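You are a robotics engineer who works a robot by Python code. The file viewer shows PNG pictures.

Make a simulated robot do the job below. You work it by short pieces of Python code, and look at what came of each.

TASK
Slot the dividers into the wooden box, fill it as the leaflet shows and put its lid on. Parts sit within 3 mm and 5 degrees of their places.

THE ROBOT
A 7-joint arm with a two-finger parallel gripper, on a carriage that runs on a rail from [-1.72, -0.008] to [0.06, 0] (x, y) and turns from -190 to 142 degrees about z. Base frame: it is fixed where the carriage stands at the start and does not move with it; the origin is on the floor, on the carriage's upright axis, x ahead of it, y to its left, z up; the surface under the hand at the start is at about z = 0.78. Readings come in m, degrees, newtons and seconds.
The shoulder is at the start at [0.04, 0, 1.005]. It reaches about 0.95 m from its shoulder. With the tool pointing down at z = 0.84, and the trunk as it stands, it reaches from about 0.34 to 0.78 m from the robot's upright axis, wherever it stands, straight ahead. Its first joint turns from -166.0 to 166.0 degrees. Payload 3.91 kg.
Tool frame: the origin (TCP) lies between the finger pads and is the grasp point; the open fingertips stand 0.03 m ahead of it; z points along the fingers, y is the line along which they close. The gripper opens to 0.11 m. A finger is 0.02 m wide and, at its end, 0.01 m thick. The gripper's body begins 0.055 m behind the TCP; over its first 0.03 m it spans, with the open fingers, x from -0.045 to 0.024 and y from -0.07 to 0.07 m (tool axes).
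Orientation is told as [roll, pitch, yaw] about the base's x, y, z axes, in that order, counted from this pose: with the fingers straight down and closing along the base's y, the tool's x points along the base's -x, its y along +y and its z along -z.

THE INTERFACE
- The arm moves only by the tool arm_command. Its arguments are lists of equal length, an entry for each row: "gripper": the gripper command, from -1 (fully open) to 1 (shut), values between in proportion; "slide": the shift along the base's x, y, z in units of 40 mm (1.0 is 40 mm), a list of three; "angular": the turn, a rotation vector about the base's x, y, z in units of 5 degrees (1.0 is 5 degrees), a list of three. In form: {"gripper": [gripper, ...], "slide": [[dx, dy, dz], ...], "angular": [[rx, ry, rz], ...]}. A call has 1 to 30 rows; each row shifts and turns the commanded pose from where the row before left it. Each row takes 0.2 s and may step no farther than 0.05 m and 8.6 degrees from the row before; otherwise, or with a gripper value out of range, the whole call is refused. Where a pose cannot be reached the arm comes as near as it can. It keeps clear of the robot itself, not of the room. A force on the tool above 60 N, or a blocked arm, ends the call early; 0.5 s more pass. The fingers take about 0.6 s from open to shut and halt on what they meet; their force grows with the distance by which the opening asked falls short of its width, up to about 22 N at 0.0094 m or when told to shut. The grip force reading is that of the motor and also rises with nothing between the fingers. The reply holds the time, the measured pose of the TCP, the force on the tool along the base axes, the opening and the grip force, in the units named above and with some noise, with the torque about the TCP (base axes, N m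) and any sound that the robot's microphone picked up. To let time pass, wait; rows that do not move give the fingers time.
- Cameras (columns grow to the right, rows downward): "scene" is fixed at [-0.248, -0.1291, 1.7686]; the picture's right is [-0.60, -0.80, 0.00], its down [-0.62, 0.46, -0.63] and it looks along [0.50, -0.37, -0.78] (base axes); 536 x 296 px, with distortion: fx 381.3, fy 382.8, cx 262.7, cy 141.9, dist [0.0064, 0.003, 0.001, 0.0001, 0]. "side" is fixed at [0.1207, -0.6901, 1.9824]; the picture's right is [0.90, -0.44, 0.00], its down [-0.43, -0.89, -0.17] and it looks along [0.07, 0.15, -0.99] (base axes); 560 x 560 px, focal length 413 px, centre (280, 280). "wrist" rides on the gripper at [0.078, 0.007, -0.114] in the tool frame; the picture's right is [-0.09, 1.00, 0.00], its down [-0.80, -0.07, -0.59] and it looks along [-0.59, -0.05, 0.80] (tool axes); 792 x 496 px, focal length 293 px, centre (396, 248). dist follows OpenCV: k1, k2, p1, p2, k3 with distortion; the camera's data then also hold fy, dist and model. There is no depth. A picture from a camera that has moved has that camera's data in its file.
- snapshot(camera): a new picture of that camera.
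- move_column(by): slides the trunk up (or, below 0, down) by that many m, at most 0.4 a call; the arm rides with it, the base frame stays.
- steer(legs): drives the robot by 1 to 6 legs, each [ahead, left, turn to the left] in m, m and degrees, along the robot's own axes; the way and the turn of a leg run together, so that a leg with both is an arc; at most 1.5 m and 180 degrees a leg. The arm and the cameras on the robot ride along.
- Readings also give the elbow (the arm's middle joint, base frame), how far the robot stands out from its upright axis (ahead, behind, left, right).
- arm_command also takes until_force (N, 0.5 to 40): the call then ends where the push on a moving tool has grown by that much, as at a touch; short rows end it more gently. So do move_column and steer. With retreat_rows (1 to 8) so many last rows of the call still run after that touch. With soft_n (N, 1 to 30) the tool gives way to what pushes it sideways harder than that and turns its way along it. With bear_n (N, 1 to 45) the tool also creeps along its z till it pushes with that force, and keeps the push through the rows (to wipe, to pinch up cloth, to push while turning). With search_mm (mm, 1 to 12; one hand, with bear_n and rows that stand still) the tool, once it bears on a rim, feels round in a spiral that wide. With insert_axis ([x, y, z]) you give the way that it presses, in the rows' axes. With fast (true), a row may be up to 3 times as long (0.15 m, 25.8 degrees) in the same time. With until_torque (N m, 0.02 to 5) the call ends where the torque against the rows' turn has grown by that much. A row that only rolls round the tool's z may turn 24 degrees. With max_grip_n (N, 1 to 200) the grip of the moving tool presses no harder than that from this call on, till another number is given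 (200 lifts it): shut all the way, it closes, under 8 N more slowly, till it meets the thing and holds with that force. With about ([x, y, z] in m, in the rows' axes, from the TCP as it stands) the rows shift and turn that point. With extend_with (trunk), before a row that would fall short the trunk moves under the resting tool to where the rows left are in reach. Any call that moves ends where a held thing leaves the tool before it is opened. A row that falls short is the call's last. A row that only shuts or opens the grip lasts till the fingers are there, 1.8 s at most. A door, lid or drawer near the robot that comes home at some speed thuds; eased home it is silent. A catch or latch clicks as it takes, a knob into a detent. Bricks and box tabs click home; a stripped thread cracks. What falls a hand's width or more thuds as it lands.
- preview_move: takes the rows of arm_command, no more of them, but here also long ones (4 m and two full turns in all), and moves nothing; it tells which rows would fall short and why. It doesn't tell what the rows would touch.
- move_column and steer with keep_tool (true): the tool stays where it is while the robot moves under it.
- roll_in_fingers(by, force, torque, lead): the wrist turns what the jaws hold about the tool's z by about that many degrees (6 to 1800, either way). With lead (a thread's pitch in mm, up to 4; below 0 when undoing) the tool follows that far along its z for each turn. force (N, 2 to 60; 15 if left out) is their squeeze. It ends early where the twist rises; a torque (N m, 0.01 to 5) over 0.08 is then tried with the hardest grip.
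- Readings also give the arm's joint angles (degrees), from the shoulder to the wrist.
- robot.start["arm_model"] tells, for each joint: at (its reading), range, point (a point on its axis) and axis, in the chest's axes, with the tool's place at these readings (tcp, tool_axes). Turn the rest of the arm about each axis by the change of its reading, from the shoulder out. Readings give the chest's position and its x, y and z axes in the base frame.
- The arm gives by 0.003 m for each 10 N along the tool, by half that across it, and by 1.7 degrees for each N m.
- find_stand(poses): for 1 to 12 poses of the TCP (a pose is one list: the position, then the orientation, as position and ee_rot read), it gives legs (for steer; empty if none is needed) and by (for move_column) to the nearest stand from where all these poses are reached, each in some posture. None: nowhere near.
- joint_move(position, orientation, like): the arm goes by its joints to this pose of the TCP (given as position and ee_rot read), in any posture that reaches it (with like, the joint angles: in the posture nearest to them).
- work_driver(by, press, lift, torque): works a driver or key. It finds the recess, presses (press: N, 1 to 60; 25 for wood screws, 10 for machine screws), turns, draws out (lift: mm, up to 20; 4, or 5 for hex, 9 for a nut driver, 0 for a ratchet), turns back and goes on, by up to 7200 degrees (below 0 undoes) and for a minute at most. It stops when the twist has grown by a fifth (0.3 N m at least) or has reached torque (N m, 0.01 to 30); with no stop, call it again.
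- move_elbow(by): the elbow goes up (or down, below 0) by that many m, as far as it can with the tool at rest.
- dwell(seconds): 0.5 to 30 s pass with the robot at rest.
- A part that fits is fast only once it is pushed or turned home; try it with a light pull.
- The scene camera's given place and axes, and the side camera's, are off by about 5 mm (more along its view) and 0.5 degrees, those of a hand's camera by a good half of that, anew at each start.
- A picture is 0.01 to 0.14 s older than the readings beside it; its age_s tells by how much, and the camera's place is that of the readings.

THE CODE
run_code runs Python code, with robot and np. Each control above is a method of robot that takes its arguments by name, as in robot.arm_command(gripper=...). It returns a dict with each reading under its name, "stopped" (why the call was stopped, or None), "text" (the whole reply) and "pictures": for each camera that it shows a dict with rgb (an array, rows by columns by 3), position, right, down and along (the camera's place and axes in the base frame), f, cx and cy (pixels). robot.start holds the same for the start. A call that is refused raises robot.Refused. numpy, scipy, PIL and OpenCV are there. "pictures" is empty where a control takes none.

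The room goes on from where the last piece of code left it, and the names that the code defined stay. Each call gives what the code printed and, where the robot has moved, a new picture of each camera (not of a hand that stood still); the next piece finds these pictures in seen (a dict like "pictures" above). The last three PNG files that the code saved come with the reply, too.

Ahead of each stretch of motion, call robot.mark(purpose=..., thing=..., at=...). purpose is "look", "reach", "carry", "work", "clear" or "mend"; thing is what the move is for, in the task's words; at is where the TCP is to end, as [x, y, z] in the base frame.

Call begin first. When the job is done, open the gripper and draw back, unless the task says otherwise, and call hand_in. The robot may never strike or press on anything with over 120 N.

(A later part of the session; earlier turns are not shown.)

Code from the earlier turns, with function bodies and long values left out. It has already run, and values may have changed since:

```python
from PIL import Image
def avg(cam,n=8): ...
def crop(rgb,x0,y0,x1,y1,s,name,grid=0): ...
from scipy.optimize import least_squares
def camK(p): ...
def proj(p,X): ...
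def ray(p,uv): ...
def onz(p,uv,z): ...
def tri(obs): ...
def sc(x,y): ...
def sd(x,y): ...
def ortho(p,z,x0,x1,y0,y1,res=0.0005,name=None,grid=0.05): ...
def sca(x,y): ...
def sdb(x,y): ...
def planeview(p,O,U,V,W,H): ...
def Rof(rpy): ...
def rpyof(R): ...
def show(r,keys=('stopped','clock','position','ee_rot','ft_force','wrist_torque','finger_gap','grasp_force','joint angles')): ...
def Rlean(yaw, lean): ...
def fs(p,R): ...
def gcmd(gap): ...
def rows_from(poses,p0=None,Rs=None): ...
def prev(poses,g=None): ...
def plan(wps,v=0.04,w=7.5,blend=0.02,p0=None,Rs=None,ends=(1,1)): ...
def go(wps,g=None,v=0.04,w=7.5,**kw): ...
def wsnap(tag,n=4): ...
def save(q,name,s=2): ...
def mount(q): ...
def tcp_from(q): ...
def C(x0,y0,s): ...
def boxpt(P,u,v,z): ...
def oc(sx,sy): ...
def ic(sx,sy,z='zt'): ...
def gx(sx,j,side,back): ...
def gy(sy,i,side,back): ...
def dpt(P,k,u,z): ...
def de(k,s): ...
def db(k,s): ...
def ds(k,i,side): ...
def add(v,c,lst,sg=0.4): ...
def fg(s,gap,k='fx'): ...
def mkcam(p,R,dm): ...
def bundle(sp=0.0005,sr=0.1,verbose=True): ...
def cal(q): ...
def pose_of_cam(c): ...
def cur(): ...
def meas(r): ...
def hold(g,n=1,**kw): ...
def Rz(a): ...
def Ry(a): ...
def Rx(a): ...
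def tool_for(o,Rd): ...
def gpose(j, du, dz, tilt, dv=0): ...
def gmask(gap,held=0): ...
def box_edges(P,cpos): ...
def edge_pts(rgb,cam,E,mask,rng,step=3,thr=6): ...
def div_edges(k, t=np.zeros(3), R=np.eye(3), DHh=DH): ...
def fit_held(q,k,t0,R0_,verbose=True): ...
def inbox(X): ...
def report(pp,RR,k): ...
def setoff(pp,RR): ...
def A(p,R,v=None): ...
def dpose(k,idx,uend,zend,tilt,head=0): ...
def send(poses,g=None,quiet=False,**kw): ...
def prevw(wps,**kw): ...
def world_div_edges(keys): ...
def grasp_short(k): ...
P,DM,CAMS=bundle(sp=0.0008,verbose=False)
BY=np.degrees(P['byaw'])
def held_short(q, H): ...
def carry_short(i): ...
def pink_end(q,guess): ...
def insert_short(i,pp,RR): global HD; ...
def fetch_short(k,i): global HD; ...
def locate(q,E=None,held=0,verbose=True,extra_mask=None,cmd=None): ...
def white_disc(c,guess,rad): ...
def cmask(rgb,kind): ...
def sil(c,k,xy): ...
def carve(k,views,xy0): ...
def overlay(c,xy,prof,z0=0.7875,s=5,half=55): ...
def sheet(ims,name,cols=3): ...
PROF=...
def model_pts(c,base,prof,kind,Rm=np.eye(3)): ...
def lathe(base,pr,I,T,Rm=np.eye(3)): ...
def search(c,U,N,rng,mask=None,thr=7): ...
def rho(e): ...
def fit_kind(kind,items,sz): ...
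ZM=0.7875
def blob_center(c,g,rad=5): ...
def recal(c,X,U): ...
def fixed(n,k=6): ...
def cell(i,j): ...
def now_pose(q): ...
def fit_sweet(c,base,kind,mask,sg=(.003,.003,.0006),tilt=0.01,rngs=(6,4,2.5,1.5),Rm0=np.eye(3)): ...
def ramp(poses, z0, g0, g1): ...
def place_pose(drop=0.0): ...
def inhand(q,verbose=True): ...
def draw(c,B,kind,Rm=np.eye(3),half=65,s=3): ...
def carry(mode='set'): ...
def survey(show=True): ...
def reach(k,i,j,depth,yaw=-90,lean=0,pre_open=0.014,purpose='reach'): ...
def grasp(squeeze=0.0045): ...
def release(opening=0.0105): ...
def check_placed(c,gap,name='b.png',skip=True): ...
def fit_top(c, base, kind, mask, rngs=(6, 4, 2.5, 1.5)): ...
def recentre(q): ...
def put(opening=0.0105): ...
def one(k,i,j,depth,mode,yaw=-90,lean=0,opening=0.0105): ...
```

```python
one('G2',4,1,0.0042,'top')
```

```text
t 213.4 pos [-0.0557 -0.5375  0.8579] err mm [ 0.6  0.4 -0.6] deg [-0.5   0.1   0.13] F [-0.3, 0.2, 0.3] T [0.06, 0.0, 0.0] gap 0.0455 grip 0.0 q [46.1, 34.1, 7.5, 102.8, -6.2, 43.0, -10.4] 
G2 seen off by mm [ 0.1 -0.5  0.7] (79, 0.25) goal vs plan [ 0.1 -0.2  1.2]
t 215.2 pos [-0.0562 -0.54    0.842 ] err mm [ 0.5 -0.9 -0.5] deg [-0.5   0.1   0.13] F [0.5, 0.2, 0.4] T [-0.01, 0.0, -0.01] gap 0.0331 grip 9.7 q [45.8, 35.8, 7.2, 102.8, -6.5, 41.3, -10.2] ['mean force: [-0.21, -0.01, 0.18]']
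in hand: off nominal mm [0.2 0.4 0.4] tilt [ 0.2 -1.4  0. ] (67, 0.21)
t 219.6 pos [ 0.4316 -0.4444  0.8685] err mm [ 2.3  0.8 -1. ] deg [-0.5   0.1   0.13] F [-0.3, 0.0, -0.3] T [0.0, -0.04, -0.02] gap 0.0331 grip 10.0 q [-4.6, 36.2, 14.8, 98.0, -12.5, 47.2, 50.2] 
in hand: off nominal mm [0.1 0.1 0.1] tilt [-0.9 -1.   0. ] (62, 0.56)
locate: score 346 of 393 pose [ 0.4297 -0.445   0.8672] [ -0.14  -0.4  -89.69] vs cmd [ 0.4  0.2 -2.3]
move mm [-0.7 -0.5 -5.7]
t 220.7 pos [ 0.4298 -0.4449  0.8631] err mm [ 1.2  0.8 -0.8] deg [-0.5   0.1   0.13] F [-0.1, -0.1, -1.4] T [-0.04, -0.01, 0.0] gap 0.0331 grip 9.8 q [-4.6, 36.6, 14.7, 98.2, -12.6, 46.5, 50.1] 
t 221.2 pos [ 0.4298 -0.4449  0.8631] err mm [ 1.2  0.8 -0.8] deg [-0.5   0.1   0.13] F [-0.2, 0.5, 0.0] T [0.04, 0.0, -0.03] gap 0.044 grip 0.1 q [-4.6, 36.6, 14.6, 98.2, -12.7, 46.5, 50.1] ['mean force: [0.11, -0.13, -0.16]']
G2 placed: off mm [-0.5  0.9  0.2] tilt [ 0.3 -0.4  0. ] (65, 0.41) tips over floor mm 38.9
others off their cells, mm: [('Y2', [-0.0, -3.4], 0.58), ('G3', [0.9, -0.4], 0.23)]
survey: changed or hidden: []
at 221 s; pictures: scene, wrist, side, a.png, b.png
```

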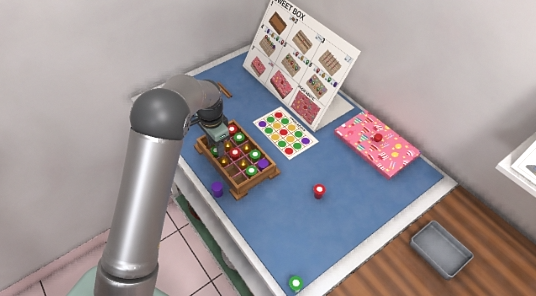

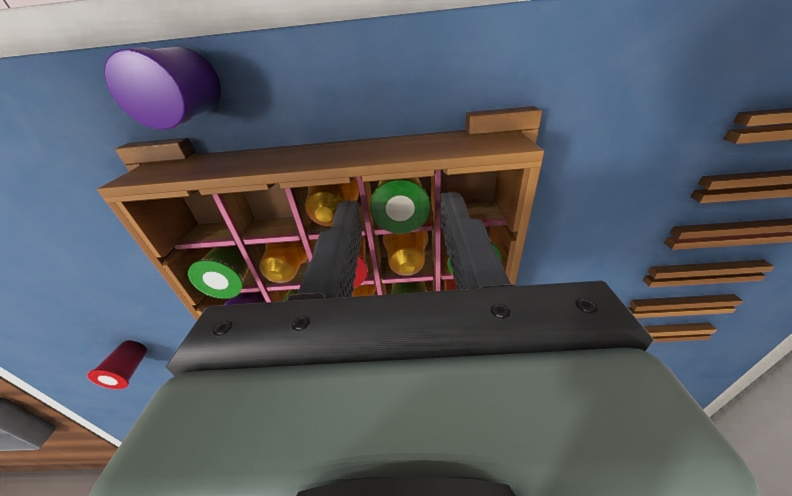

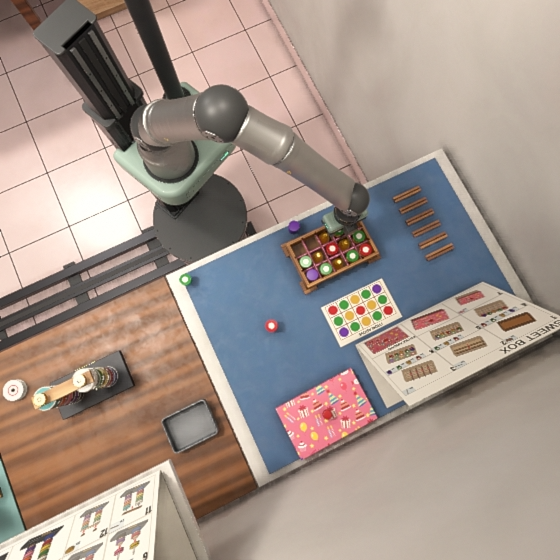

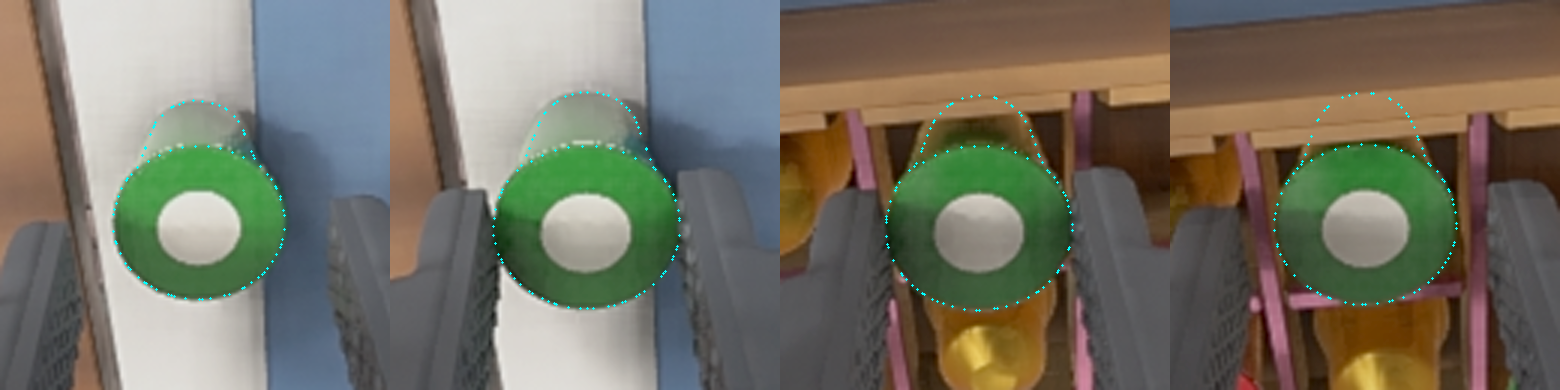

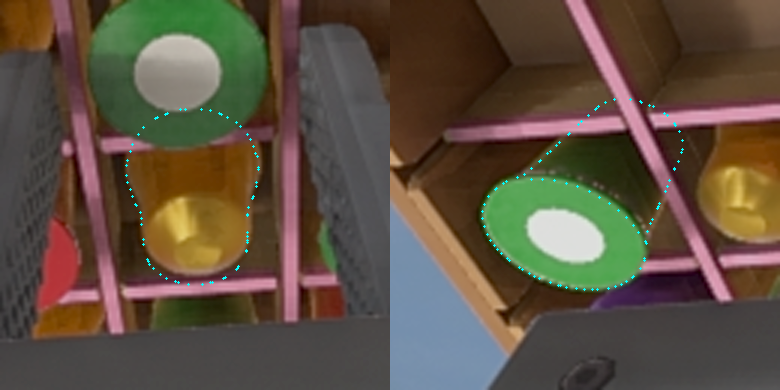

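```python
one('G1',2,1,0.0042,'top')
```

```text
t 224.6 pos [-0.0301 -0.3869  0.8665] err mm [ 0.1 -0.7 -2. ] deg [-0.5  -0.    0.13] F [-0.3, -0.4, 0.1] T [0.01, 0.0, 0.01] gap 0.044 grip 0.0 q [47.2, 16.3, 5.1, 131.9, -2.6, 31.4, -15.2] 
G1 seen off by mm [ 0.  -0.6  0.4] (77, 0.21) goal vs plan [ 0.1 -0.3  1.5]
t 226.2 pos [-0.0304 -0.3864  0.852 ] err mm [ 0.2  1.1 -0.8] deg [-0.5   0.1   0.03] F [0.7, 0.8, 0.0] T [0.0, 0.0, 0.01] gap 0.0332 grip 8.8 q [48.4, 18.7, 6.6, 132.1, -4.4, 28.9, -13.4] ['mean force: [-0.09, 0.0, 0.4]']
in hand: off nominal mm [0.4 0.1 0.2] tilt [0.5 0.3 0. ] (63, 0.23)
t 229.9 pos [ 0.344  -0.4453  0.8673] err mm [ 0.9 -0.1 -2.2] deg [-0.4   0.1   0.03] F [0.4, -0.3, -0.5] T [-0.01, -0.01, 0.0] gap 0.0332 grip 8.6 q [6.1, 30.1, 17.3, 109.0, -13.4, 42.5, 43.9] 
in hand: off nominal mm [ 0.2 -0.1  0.1] tilt [ 0.  -1.5  0. ] (59, 0.38)
locate: score 378 of 421 pose [ 0.3429 -0.445   0.868 ] [ -0.19  -0.33 -89.73] vs cmd [-0.3  0.2 -1.5]
move mm [-0.1 -0.8 -6.5]
t 230.9 pos [ 0.344 -0.446  0.863] err mm [ 1.   0.  -0.1] deg [-0.5   0.1   0.03] F [0.5, 0.2, 0.2] T [-0.04, -0.01, 0.03] gap 0.0332 grip 9.3 q [5.9, 30.9, 17.0, 109.0, -13.7, 41.7, 44.0] 
t 231.5 pos [ 0.344  -0.4461  0.863 ] err mm [ 1.  -0.1 -0.1] deg [-0.5   0.1   0.03] F [-0.3, -0.6, -0.5] T [-0.01, 0.01, -0.02] gap 0.044 grip 0.1 q [5.9, 30.9, 17.0, 109.0, -13.7, 41.7, 44.0] ['mean force: [0.19, 0.05, 0.01]']
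G1 placed: off mm [-0.1 -0.   0.4] tilt [-0.3 -1.1  0. ] (63, 0.37) tips over floor mm 38.5
others off their cells, mm: [('Y2', [0.8, -0.4], 0.41), ('Y1', [-1.1, 0.2], 0.34), ('G4', [0.6, 0.4], 0.26), ('G2', [-1.0, 0.8], 0.36)]
survey: changed or hidden: []
at 232 s; pictures: scene, wrist, side, a.png, b.png
```

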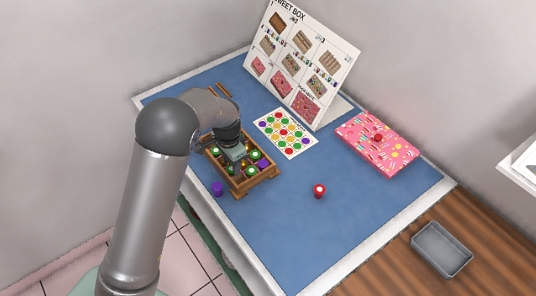

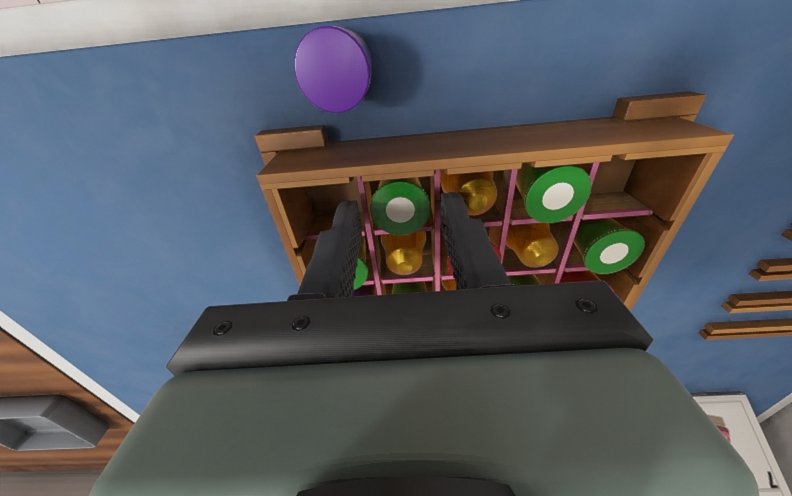

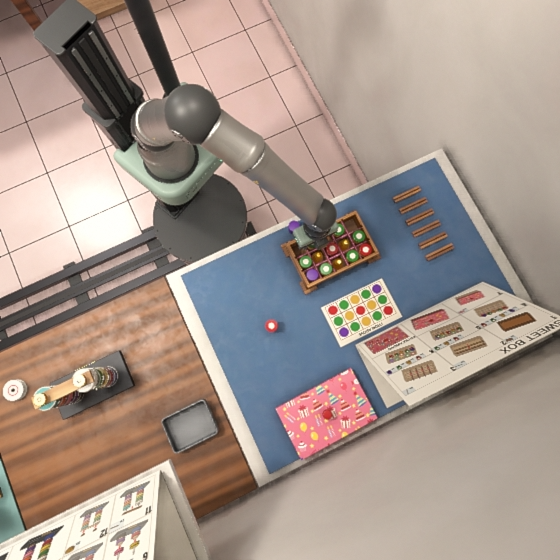

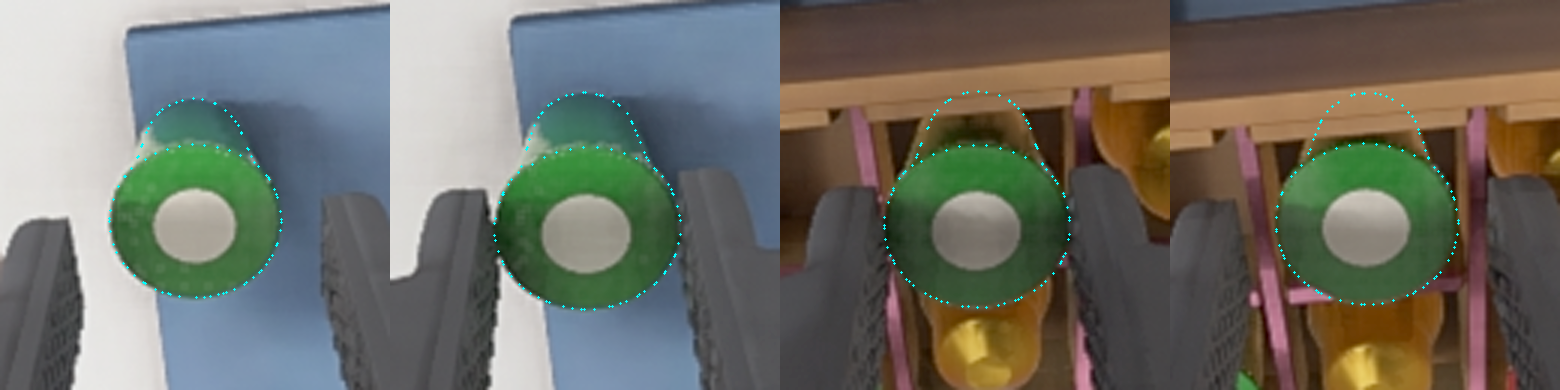

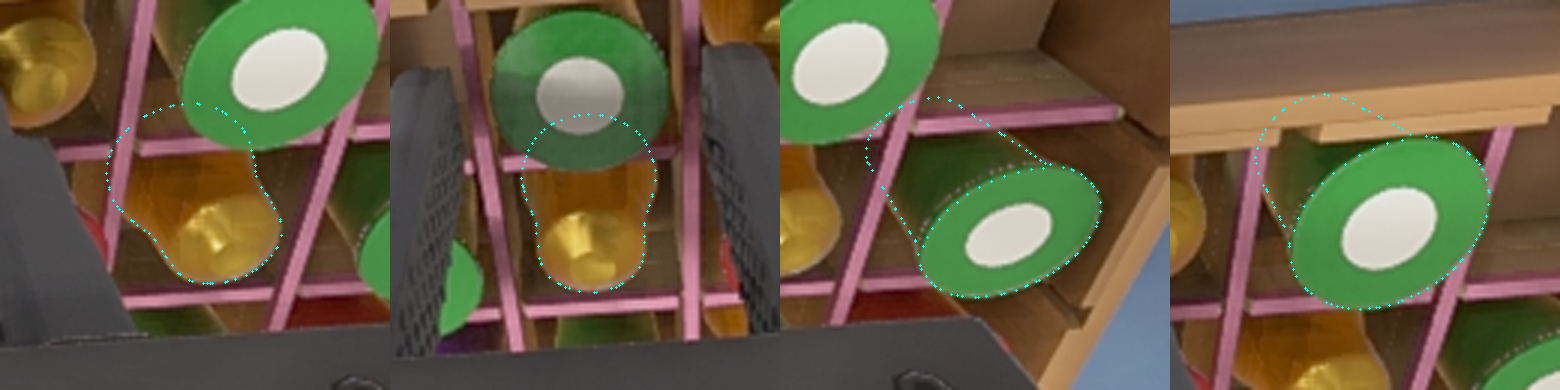

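```python
one('P1',5,1,0.0042,'rim')
```

```text
t 233.0 pos [ 0.3199 -0.376   0.8673] err mm [ 1.6  1.3 -1.2] deg [-0.5   0.1   0.03] F [-0.5, 0.6, -0.1] T [0.02, -0.01, 0.03] gap 0.044 grip 0.1 q [5.3, 22.6, 17.7, 122.5, -12.2, 36.2, 45.9] 
P1 seen off by mm [0.2 0.3 0.5] (86, 0.26) goal vs plan [-0.3  0.3  1.4]
t 234.5 pos [ 0.3182 -0.3789  0.8508] err mm [ 0.7 -0.9 -1.9] deg [-0.5   0.1   0.03] F [-0.6, 0.6, 0.3] T [-0.04, 0.01, 0.03] gap 0.0314 grip 10.4 q [4.6, 24.5, 16.8, 122.9, -13.2, 33.9, 46.7] ['mean force: [-0.29, 0.18, -0.19]']
in hand: off nominal mm [-0.1 -0.5  0.3] tilt [ 0.3 -0.3  0. ] (72, 0.34)
t 237.1 pos [ 0.4736 -0.4455  0.8723] err mm [ 1.  -1.5 -0.4] deg [-0.4   0.1   0.03] F [-0.9, 0.0, 1.0] T [0.0, -0.03, 0.04] gap 0.0314 grip 10.2 q [-6.2, 39.7, 18.1, 91.1, -15.3, 51.4, 54.9] 
in hand: off nominal mm [ 0.  -0.4  0.2] tilt [-0.7  0.6  0. ] (66, 0.4)
locate: score 323 of 374 pose [ 0.4729 -0.4453  0.8709] [ -0.22  -0.3  -89.76] vs cmd [ 0.3 -1.3 -1.9]
move mm [-0.4  0.5 -6.1]
t 238.0 pos [ 0.4728 -0.4439  0.8659] err mm [ 0.6 -0.3 -0.7] deg [-0.5   0.1   0.03] F [0.0, -0.5, 0.6] T [-0.01, -0.01, 0.0] gap 0.0314 grip 9.8 q [-6.3, 40.1, 17.9, 91.5, -15.5, 50.6, 55.1] 
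t 238.6 pos [ 0.4727 -0.4439  0.8658] err mm [ 0.5 -0.3 -0.8] deg [-0.5   0.1   0.03] F [0.2, -0.6, 0.0] T [-0.02, -0.02, -0.01] gap 0.0427 grip 0.1 q [-6.3, 40.1, 17.9, 91.5, -15.5, 50.6, 55.1] ['mean force: [-0.19, 0.23, -0.18]']
P1 placed: off mm [-0.1  0.8  0.3] tilt [-1.4 -0.7  0. ] (63, 0.38) tips over floor mm 41.8
others off their cells, mm: [('P2', [0.1, 0.0], 0.31), ('Y1', [-1.7, 0.2], 0.36), ('G4', [0.6, 0.5], 0.3), ('G3', [1.0, -0.2], 0.21), ('Y4', [-0.8, 0.8], 0.3), ('G1', [-0.0, -0.3], 0.28)]
survey: changed or hidden: []
at 239 s; pictures: scene, wrist, side, a.png, b.png
```

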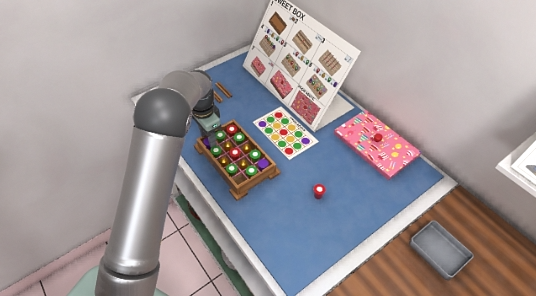

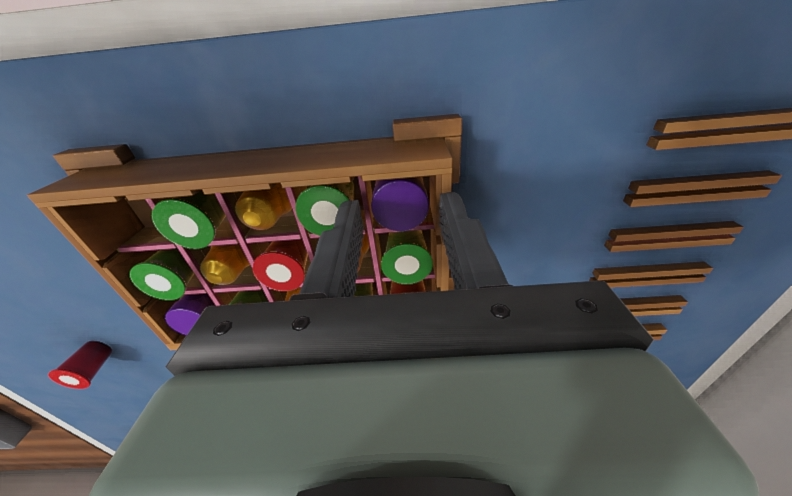

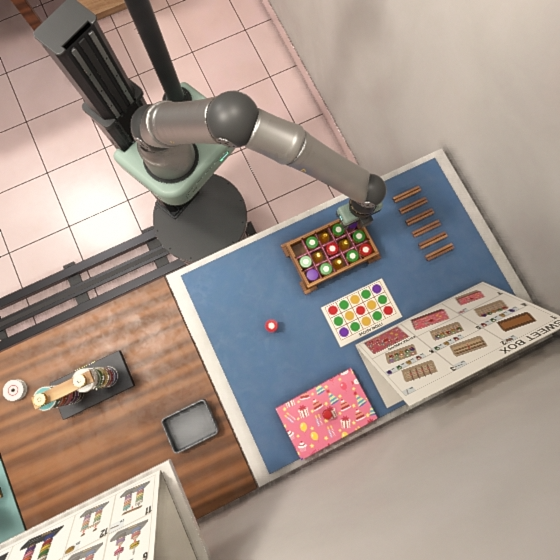

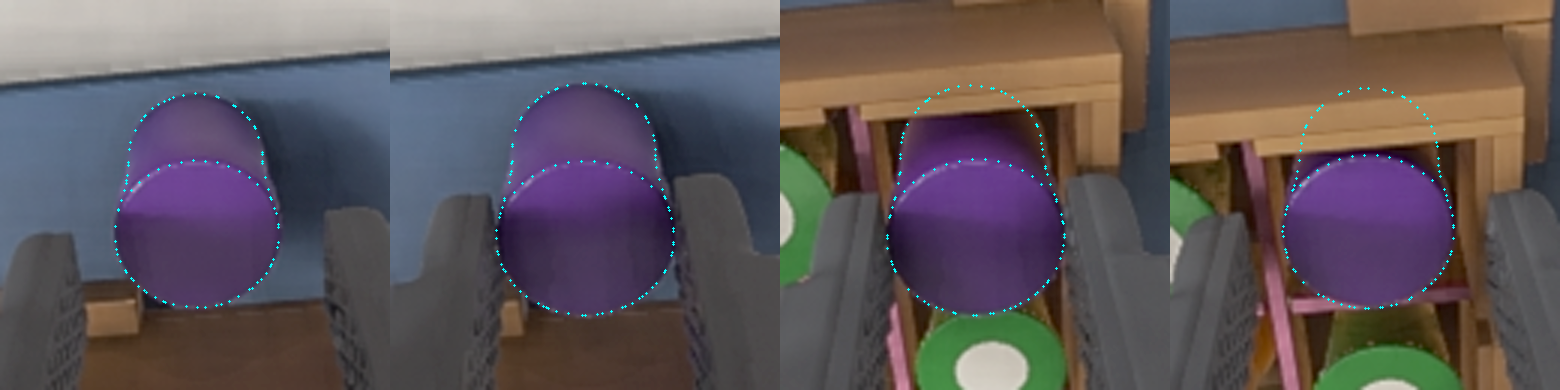

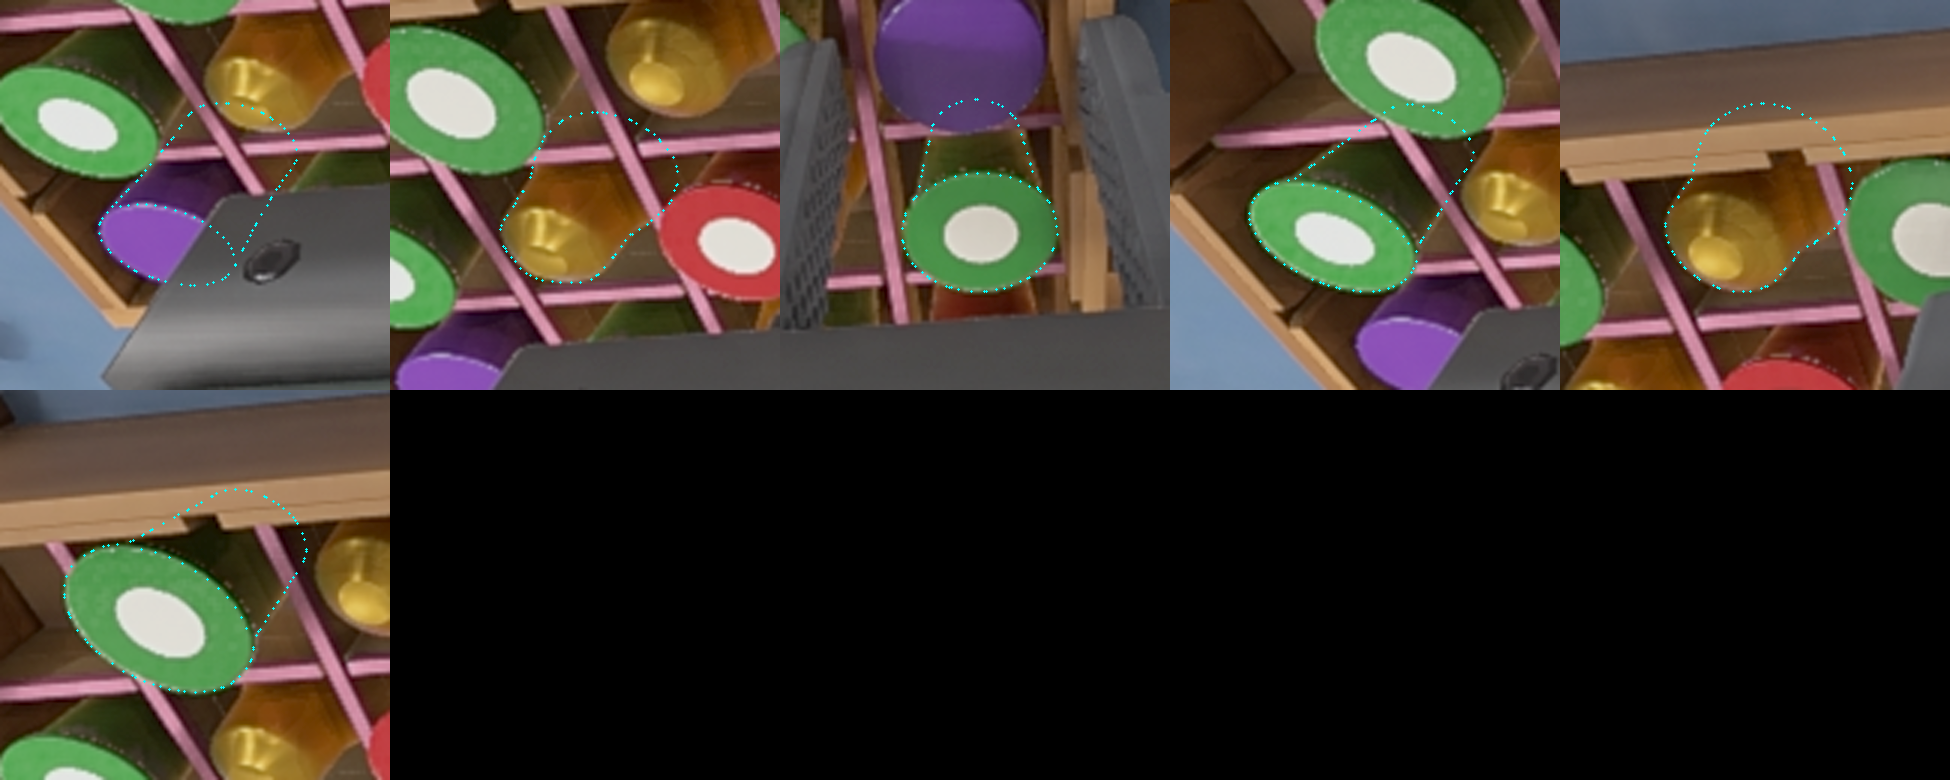

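```python
one('R1',1,1,0.0042,'rim')
```

```text
t 241.5 pos [ 0.1364 -0.6126  0.8667] err mm [ 0.5 -1.4 -1.8] deg [-0.4   0.1   0.03] F [-0.4, 0.5, 0.0] T [0.05, 0.02, 0.0] gap 0.0427 grip 0.1 q [30.1, 41.1, 15.3, 88.9, -13.1, 51.4, 14.8] 
R1 seen off by mm [0.  0.2 0.5] (82, 0.15) goal vs plan [0.1 1.2 1.4]
t 243.0 pos [ 0.1353 -0.612   0.8499] err mm [-0.2 -1.  -2.8] deg [-0.4   0.1   0.03] F [-0.3, -0.8, 0.3] T [0.0, -0.02, -0.03] gap 0.033 grip 8.6 q [29.8, 42.4, 14.9, 89.4, -13.5, 49.5, 15.1] ['mean force: [-0.02, 0.36, -0.22]']
in hand: off nominal mm [ 0.3 -0.5  0.2] tilt [0.6 0.5 0. ] (73, 0.2)
t 246.0 pos [ 0.3024 -0.4452  0.8712] err mm [ 2.2 -0.4 -1.5] deg [-0.5   0.1   0.03] F [0.5, -0.1, 0.1] T [-0.04, 0.03, 0.01] gap 0.033 grip 9.4 q [12.7, 27.7, 19.6, 113.2, -14.3, 41.1, 40.6] 
in hand: off nominal mm [ 0.  -0.8  0.1] tilt [-0.9  0.3  0. ] (46, 0.5)
locate: score 368 of 437 pose [ 0.3011 -0.4452  0.871 ] [ -0.19  -0.36 -89.71] vs cmd [ 0.9 -0.3 -1.8]
move mm [-0.7  0.  -6.2]
t 246.9 pos [ 0.2996 -0.4454  0.8648] err mm [ 0.1 -0.6 -1.7] deg [-0.4   0.1   0.03] F [0.6, -0.2, -0.8] T [-0.01, 0.0, 0.0] gap 0.033 grip 8.5 q [12.5, 28.3, 19.3, 113.4, -14.6, 40.4, 40.7] 
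t 247.5 pos [ 0.2996 -0.4453  0.8649] err mm [ 0.1 -0.5 -1.6] deg [-0.4   0.1   0.03] F [0.0, 0.2, 1.2] T [-0.03, 0.01, 0.01] gap 0.044 grip 0.1 q [12.5, 28.3, 19.3, 113.4, -14.6, 40.3, 40.7] ['mean force: [0.26, 0.12, -0.11]']
R1 placed: off mm [0.4 0.2 0.2] tilt [ 0.1 -0.5  0. ] (60, 0.4) tips over floor mm 42.3
others off their cells, mm: [('R2', [-1.2, -0.5], 0.26), ('Y2', [0.7, -0.5], 0.33), ('R3', [0.6, 1.2], 0.4), ('G4', [0.3, 0.3], 0.24), ('G3', [0.8, -0.3], 0.3), ('Y4', [-0.4, 0.6], 0.31), ('G2', [-0.9, 0.7], 0.4), ('P1', [-0.1, 0.7], 0.52)]
survey: changed or hidden: []
at 248 s; pictures: scene, wrist, side, a.png, b.png
```

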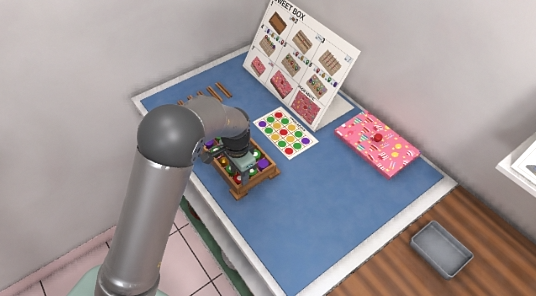

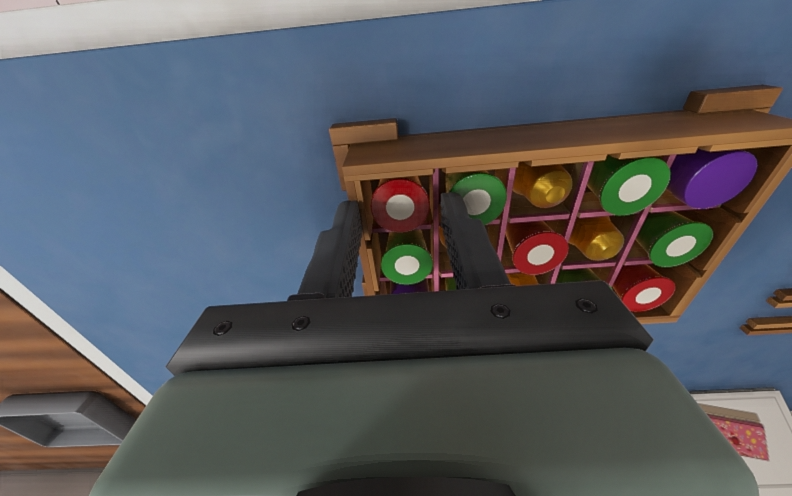

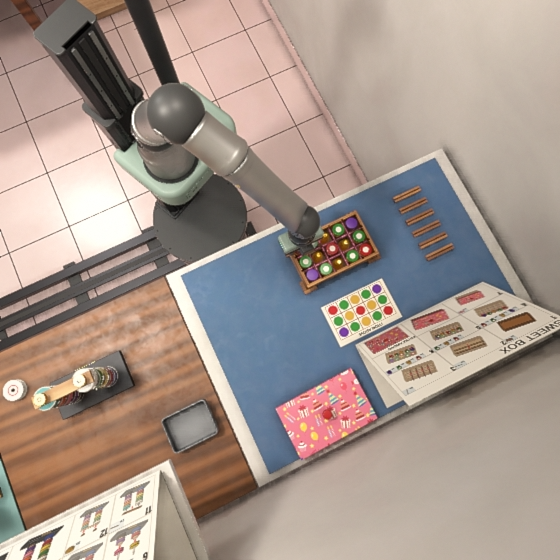

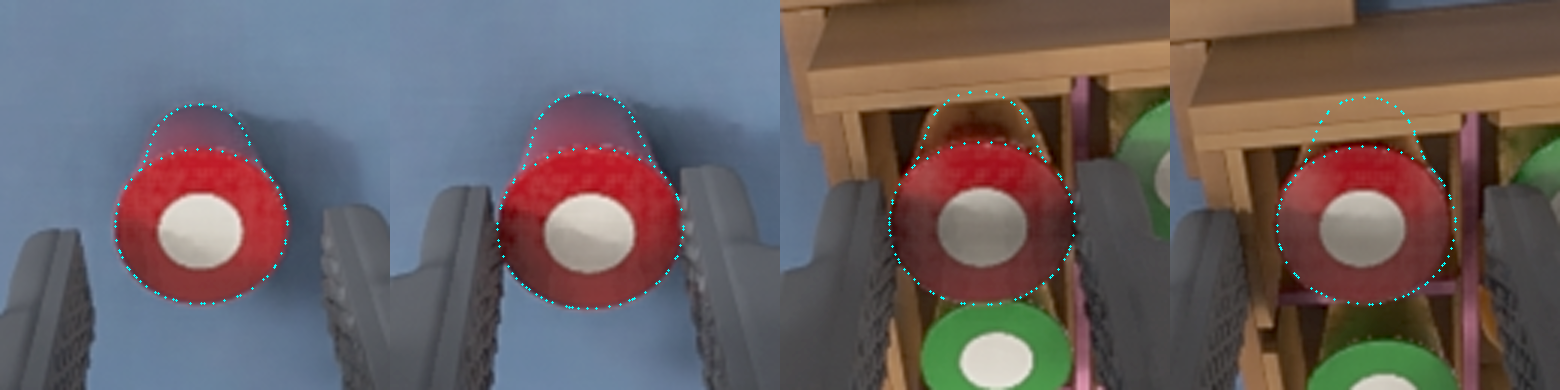

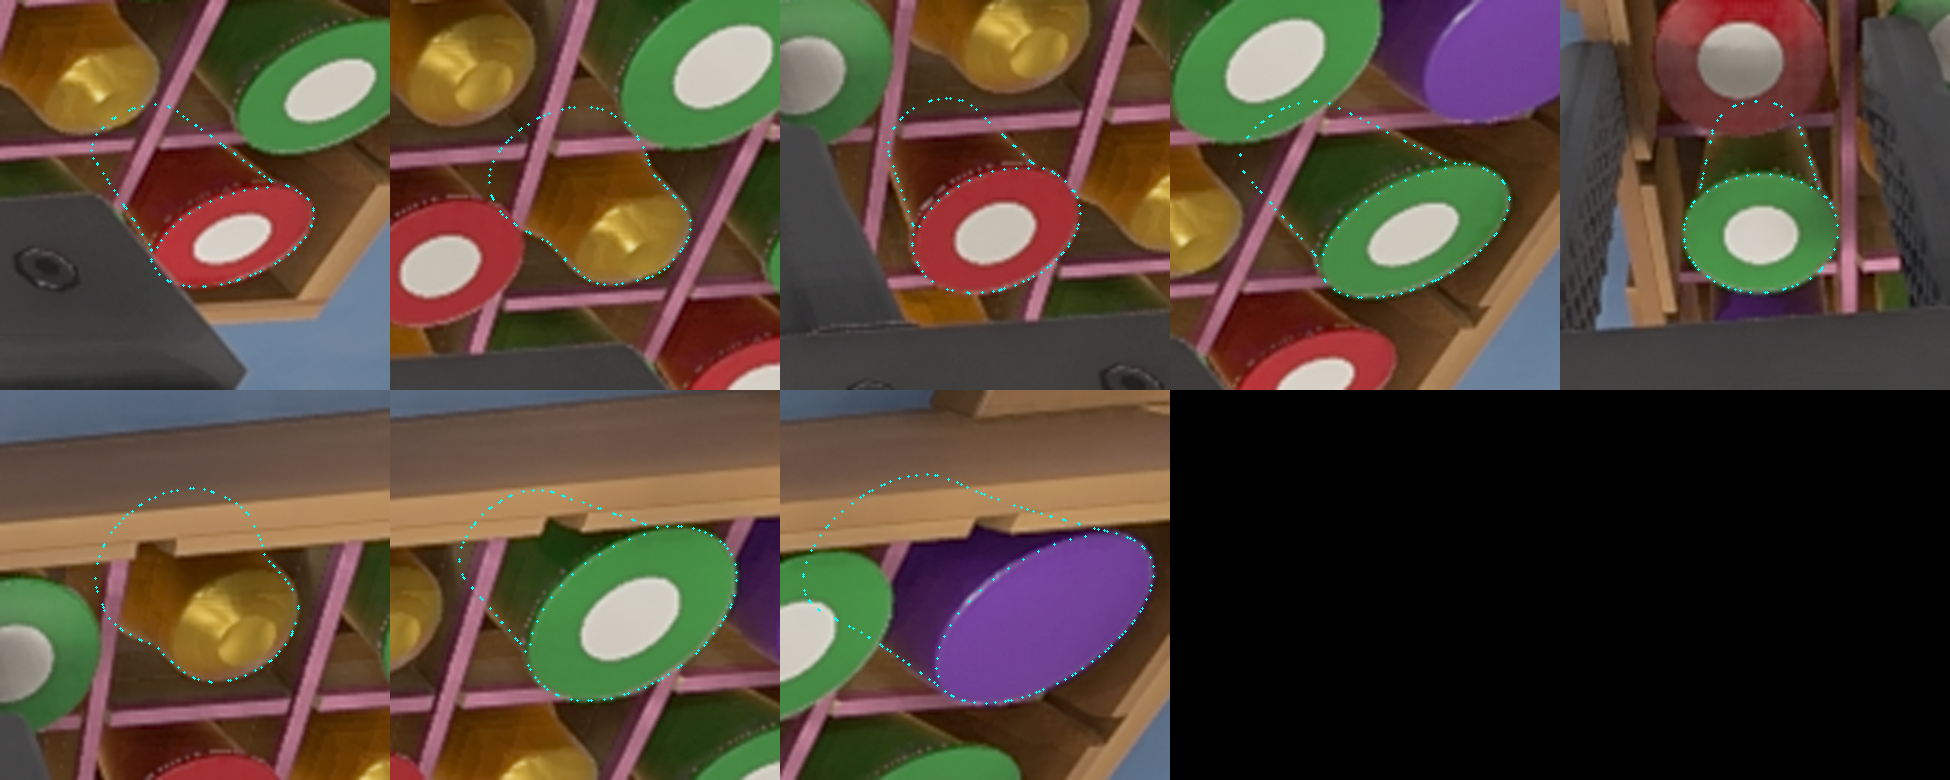

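```python
sd4=fixed('side',8); sc4=fixed('scene',8)
LIDY=2.1; KN=np.array([0.169,-0.891,0.8095])
def lid_grasp(kn,yaw,lean=-37,h=0.002,back=0.004):
    RG=Rlean(-90+yaw,lean); f=Rz(yaw)@[0,-1,0]
    return np.array(kn)+[0,0,h]-back*f-RG@[0.01,0,0.03],RG
GL,RGL=lid_grasp(KN,LIDY); print(GL,RGL@[0.01,0,0.03],RGL@[-0.01,0,0.03])
p,R=cur(); pre=GL-RGL@[0,0,0.055]
wps=[(p+[0,0,0.010],R,0.02),(p+[-0.008,-0.02,0.03],R,0.03),(pre+[0.005,0.03,0.012],RGL,0.04),(pre,RGL,0.02)]
print(prevw(wps))
def lid_tool(c,yaw,Rt=np.eye(3)):
    # tool pose for the lid's top middle at c with that yaw
    Rl=Rt@Rz(yaw); return np.array(c)-Rl@HL['t'],Rl@HL['R']
HL=dict(t=Rz(-LIDY)@(KN-GL),R=Rz(-LIDY)@RGL)
ZL=P['zt']+0.003
chain=[(pre,RGL),(GL,RGL),lid_tool(KN+[0,0,0.02],LIDY),lid_tool([0.175,-0.80,0.88],10),lid_tool([0.22,-0.66,0.895],60),lid_tool([0.30,-0.55,0.895],120),lid_tool([P['bx'],P['by'],0.88],180+BY),lid_tool([P['bx'],P['by'],ZL],180+BY)]
print(prev(chain))
```

```text
[ 0.1685 -0.8769  0.8415] [ 0.0004 -0.0101 -0.03  ] [ 0.001  -0.026  -0.0179]
every row is in reach
every row is in reach
at 248 s; pictures: scene, wrist, side
```

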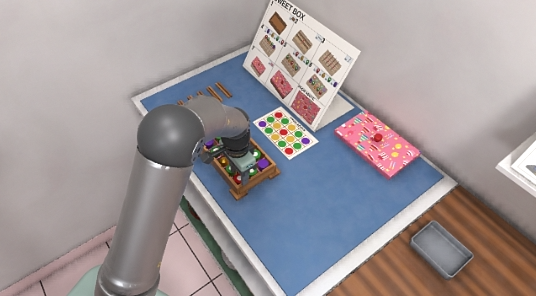

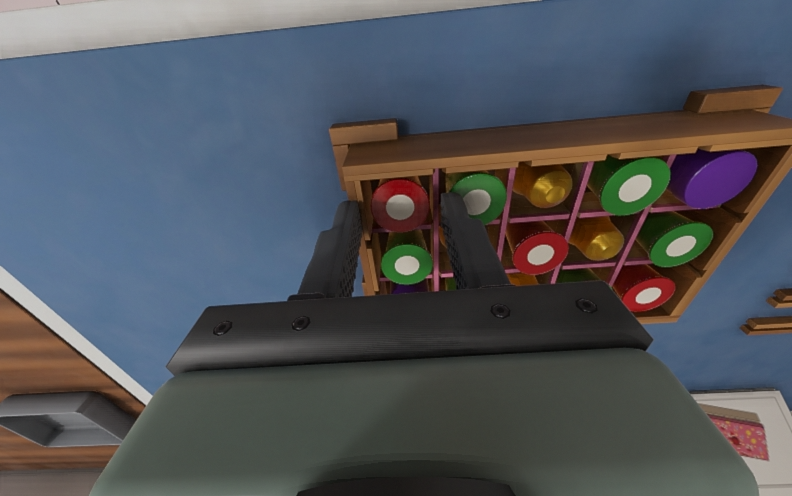

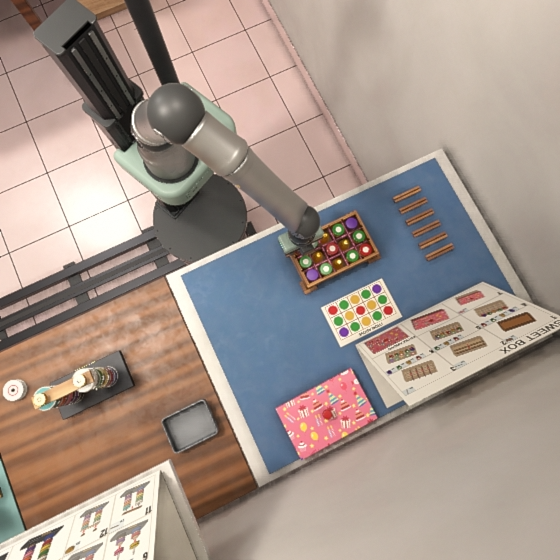

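```python
robot.mark(purpose='reach',thing='lid',at=GL.round(4).tolist())
r=go(wps)
L1=wsnap('lid1'); crop(L1['rgb'],0,0,792,330,2,'a.png',20)
sd5=fixed('side',12); sc5=fixed('scene',12)
o=ortho(sd5,0.831,0.25,0.52,-0.77,-0.40,0.0004,'b.png')
crop(L1['rgb'],320,130,480,290,7,'c.png',10)
```

```text
t 250.8 pos [ 0.1678 -0.8441  0.8845] err mm [ 0.5 -0.2 -0.9] deg [-0.41  0.22  0.02] F [0.0, 0.0, 0.3] T [-0.05, 0.01, 0.0] gap 0.044 grip 0.1 q [24.4, 60.0, 13.5, 55.7, -26.7, 29.5, 20.8]
at 251 s; pictures: scene, wrist, side, a.png, b.png, c.png
```

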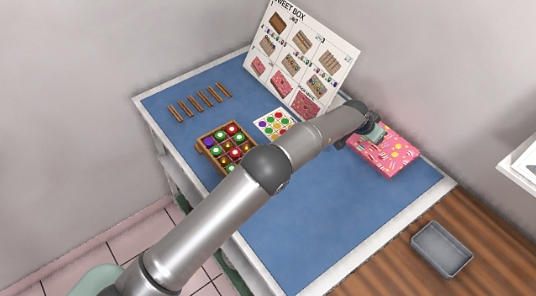

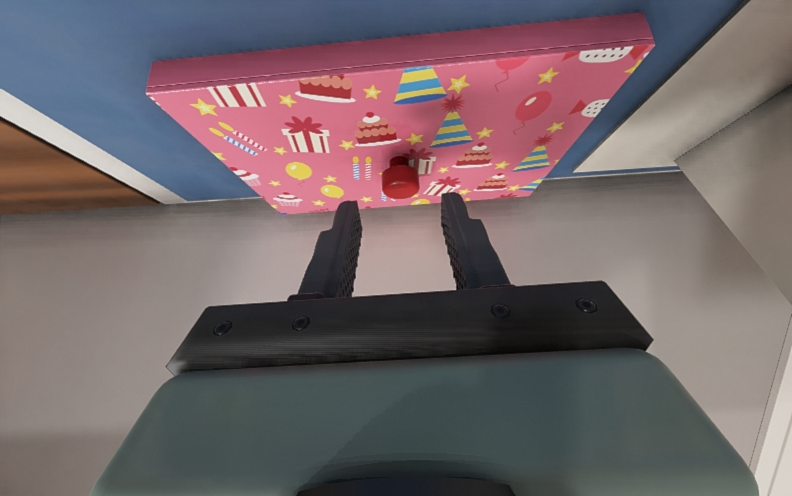

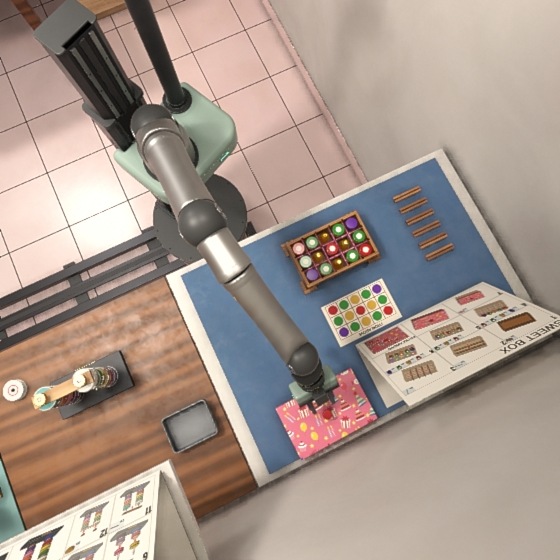

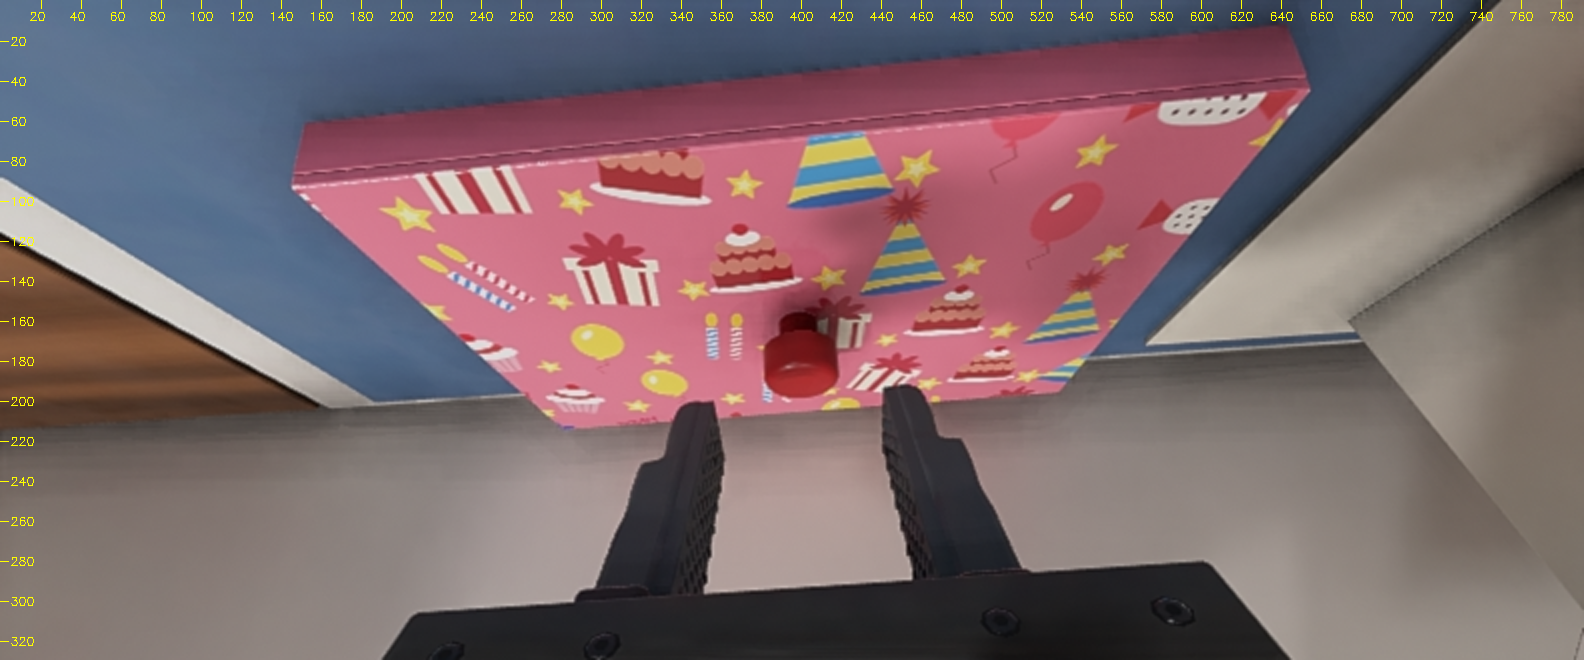

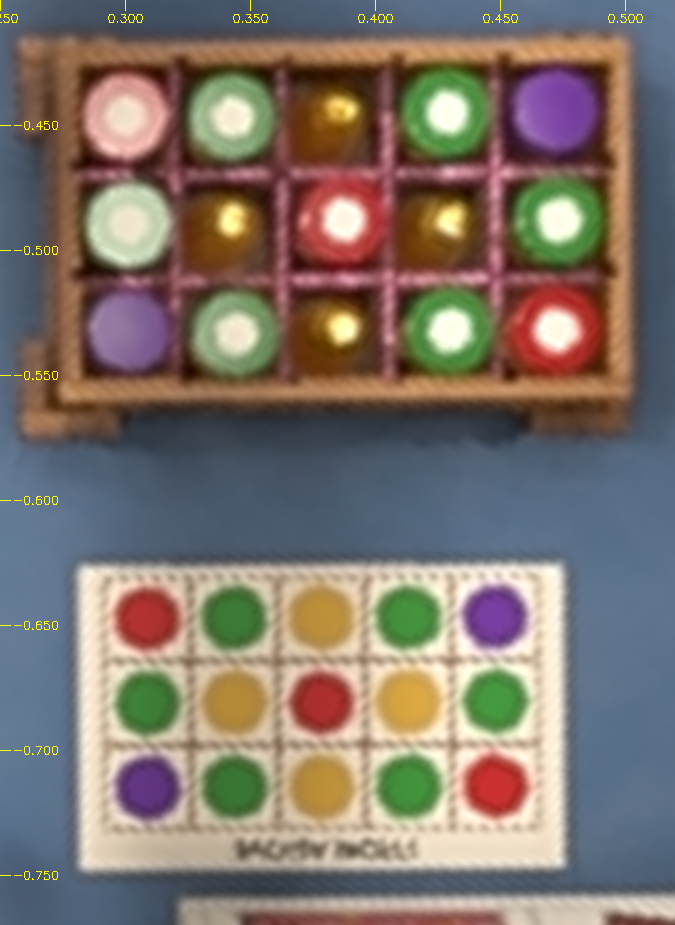

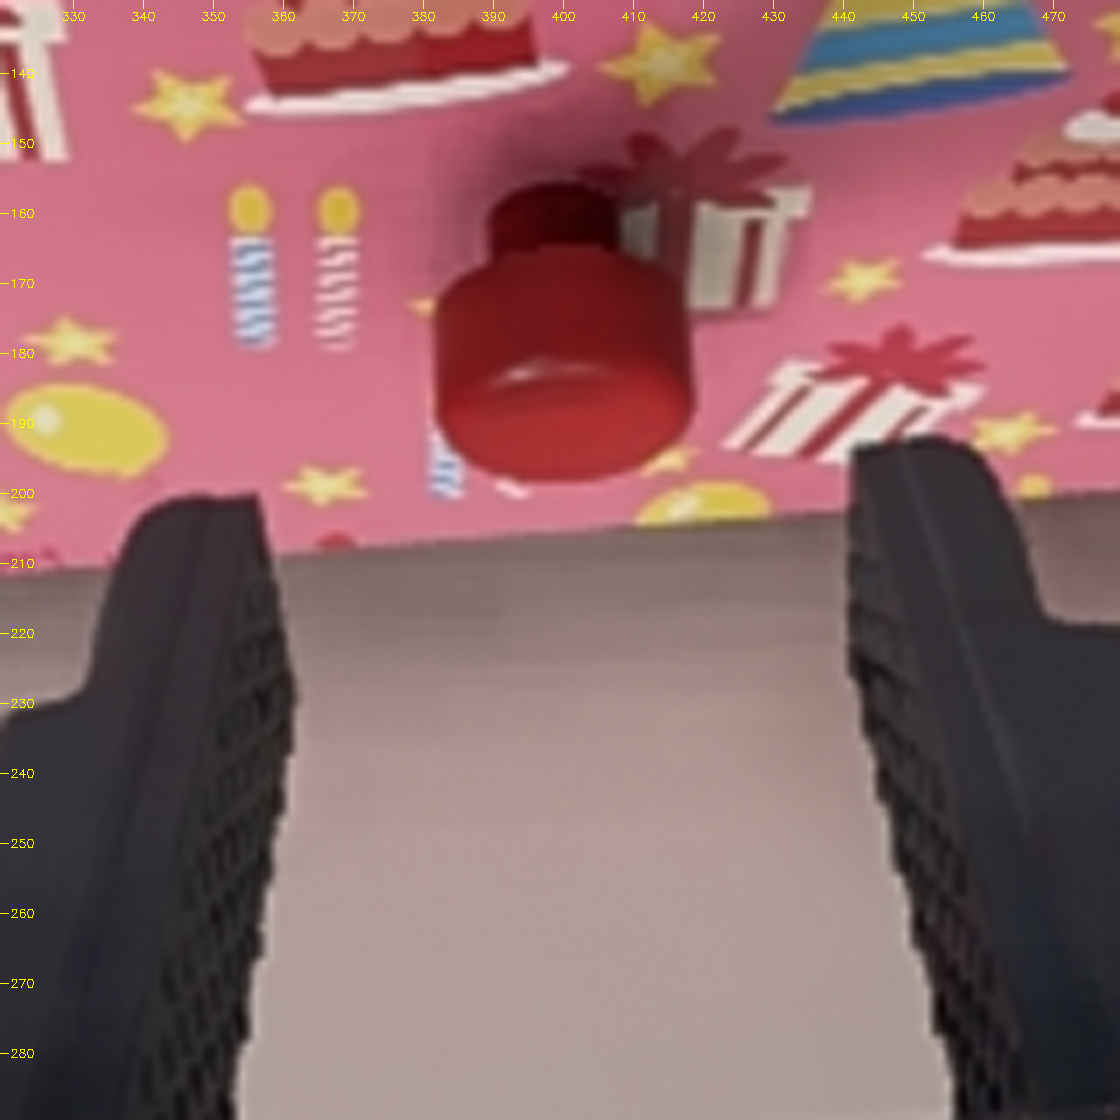

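```python
pn,Rn=now_pose(L1); cL1=mkcam(pn,Rn,DM); cL1['rgb']=L1['rgb']; print(pn,rpyof(Rn))
c2=C(0,0,2)
picks=[((-1,1,1),c2(292,187)),((1,1,1),c2(1310,90)),((-1,1,0),c2(305,123)),((1,1,0),c2(1287,24)),((-1,-1,1),c2(563,428)),((1,-1,1),c2(1060,392))]
def lidpt(x,s): return np.r_[x[:2],x[5]]+Rz(x[2])@[s[0]*x[3]/2,s[1]*x[4]/2,(s[2]-1)*(x[5]-ZM)]
s=least_squares(lambda x: np.concatenate([proj(cL1,lidpt(x,a))-np.array(u) for a,u in picks]),[0.169,-0.891,2,0.236,0.15,0.8095],x_scale=[.001,.001,.2,.001,.001,.001]); LX=s.x; print(LX,s.fun.round(1))
for u in (c2(294,176),c2(1305,74)):
    c0,v=ray(cL1,u); n=Rz(LX[2])[:,1]; print('seam z',(c0+v*((lidpt(LX,(0,1,1))-c0)@n)/(v@n))[2])
def lid_edges(c,Rl,Ll,Wl,h=None):
    f=lambda a,b,z=0: np.array(c)+Rl@[a*Ll/2,b*Wl/2,z]
    return [(f(-1,1),f(1,1),1),(f(-1,-1),f(1,-1),1),(f(1,-1),f(1,1),1),(f(-1,-1),f(-1,1),1)]
PROF['K']=[(0,6.5),(9,6.5),(9.01,12),(19,12),(21,10)]
def drawk(c,xy,z0,prof): return overlay(c,xy,prof,z0,s=7,half=40)
Image.fromarray(np.hstack([drawk(cL1,LX[:2],LX[5],[(0,6.5),(10,12),(20,12)]),drawk(cL1,LX[:2],LX[5],[(0,6),(8,12.5),(22,12.5)])])).save('a.png')
```

```text
[ 0.1675 -0.8439  0.8844] [ -0.2511 -37.3228 -87.6686]
[ 0.1697 -0.8954  1.8589  0.2393  0.1514  0.8074] [-0.4  0.1  0.7 -0.2  0.4  0.1 -0.5  0.2  0.1 -0.  -0.4 -0.4]
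seam z 0.804070282364605
seam z 0.802779769806652
at 251 s; pictures: a.png
```

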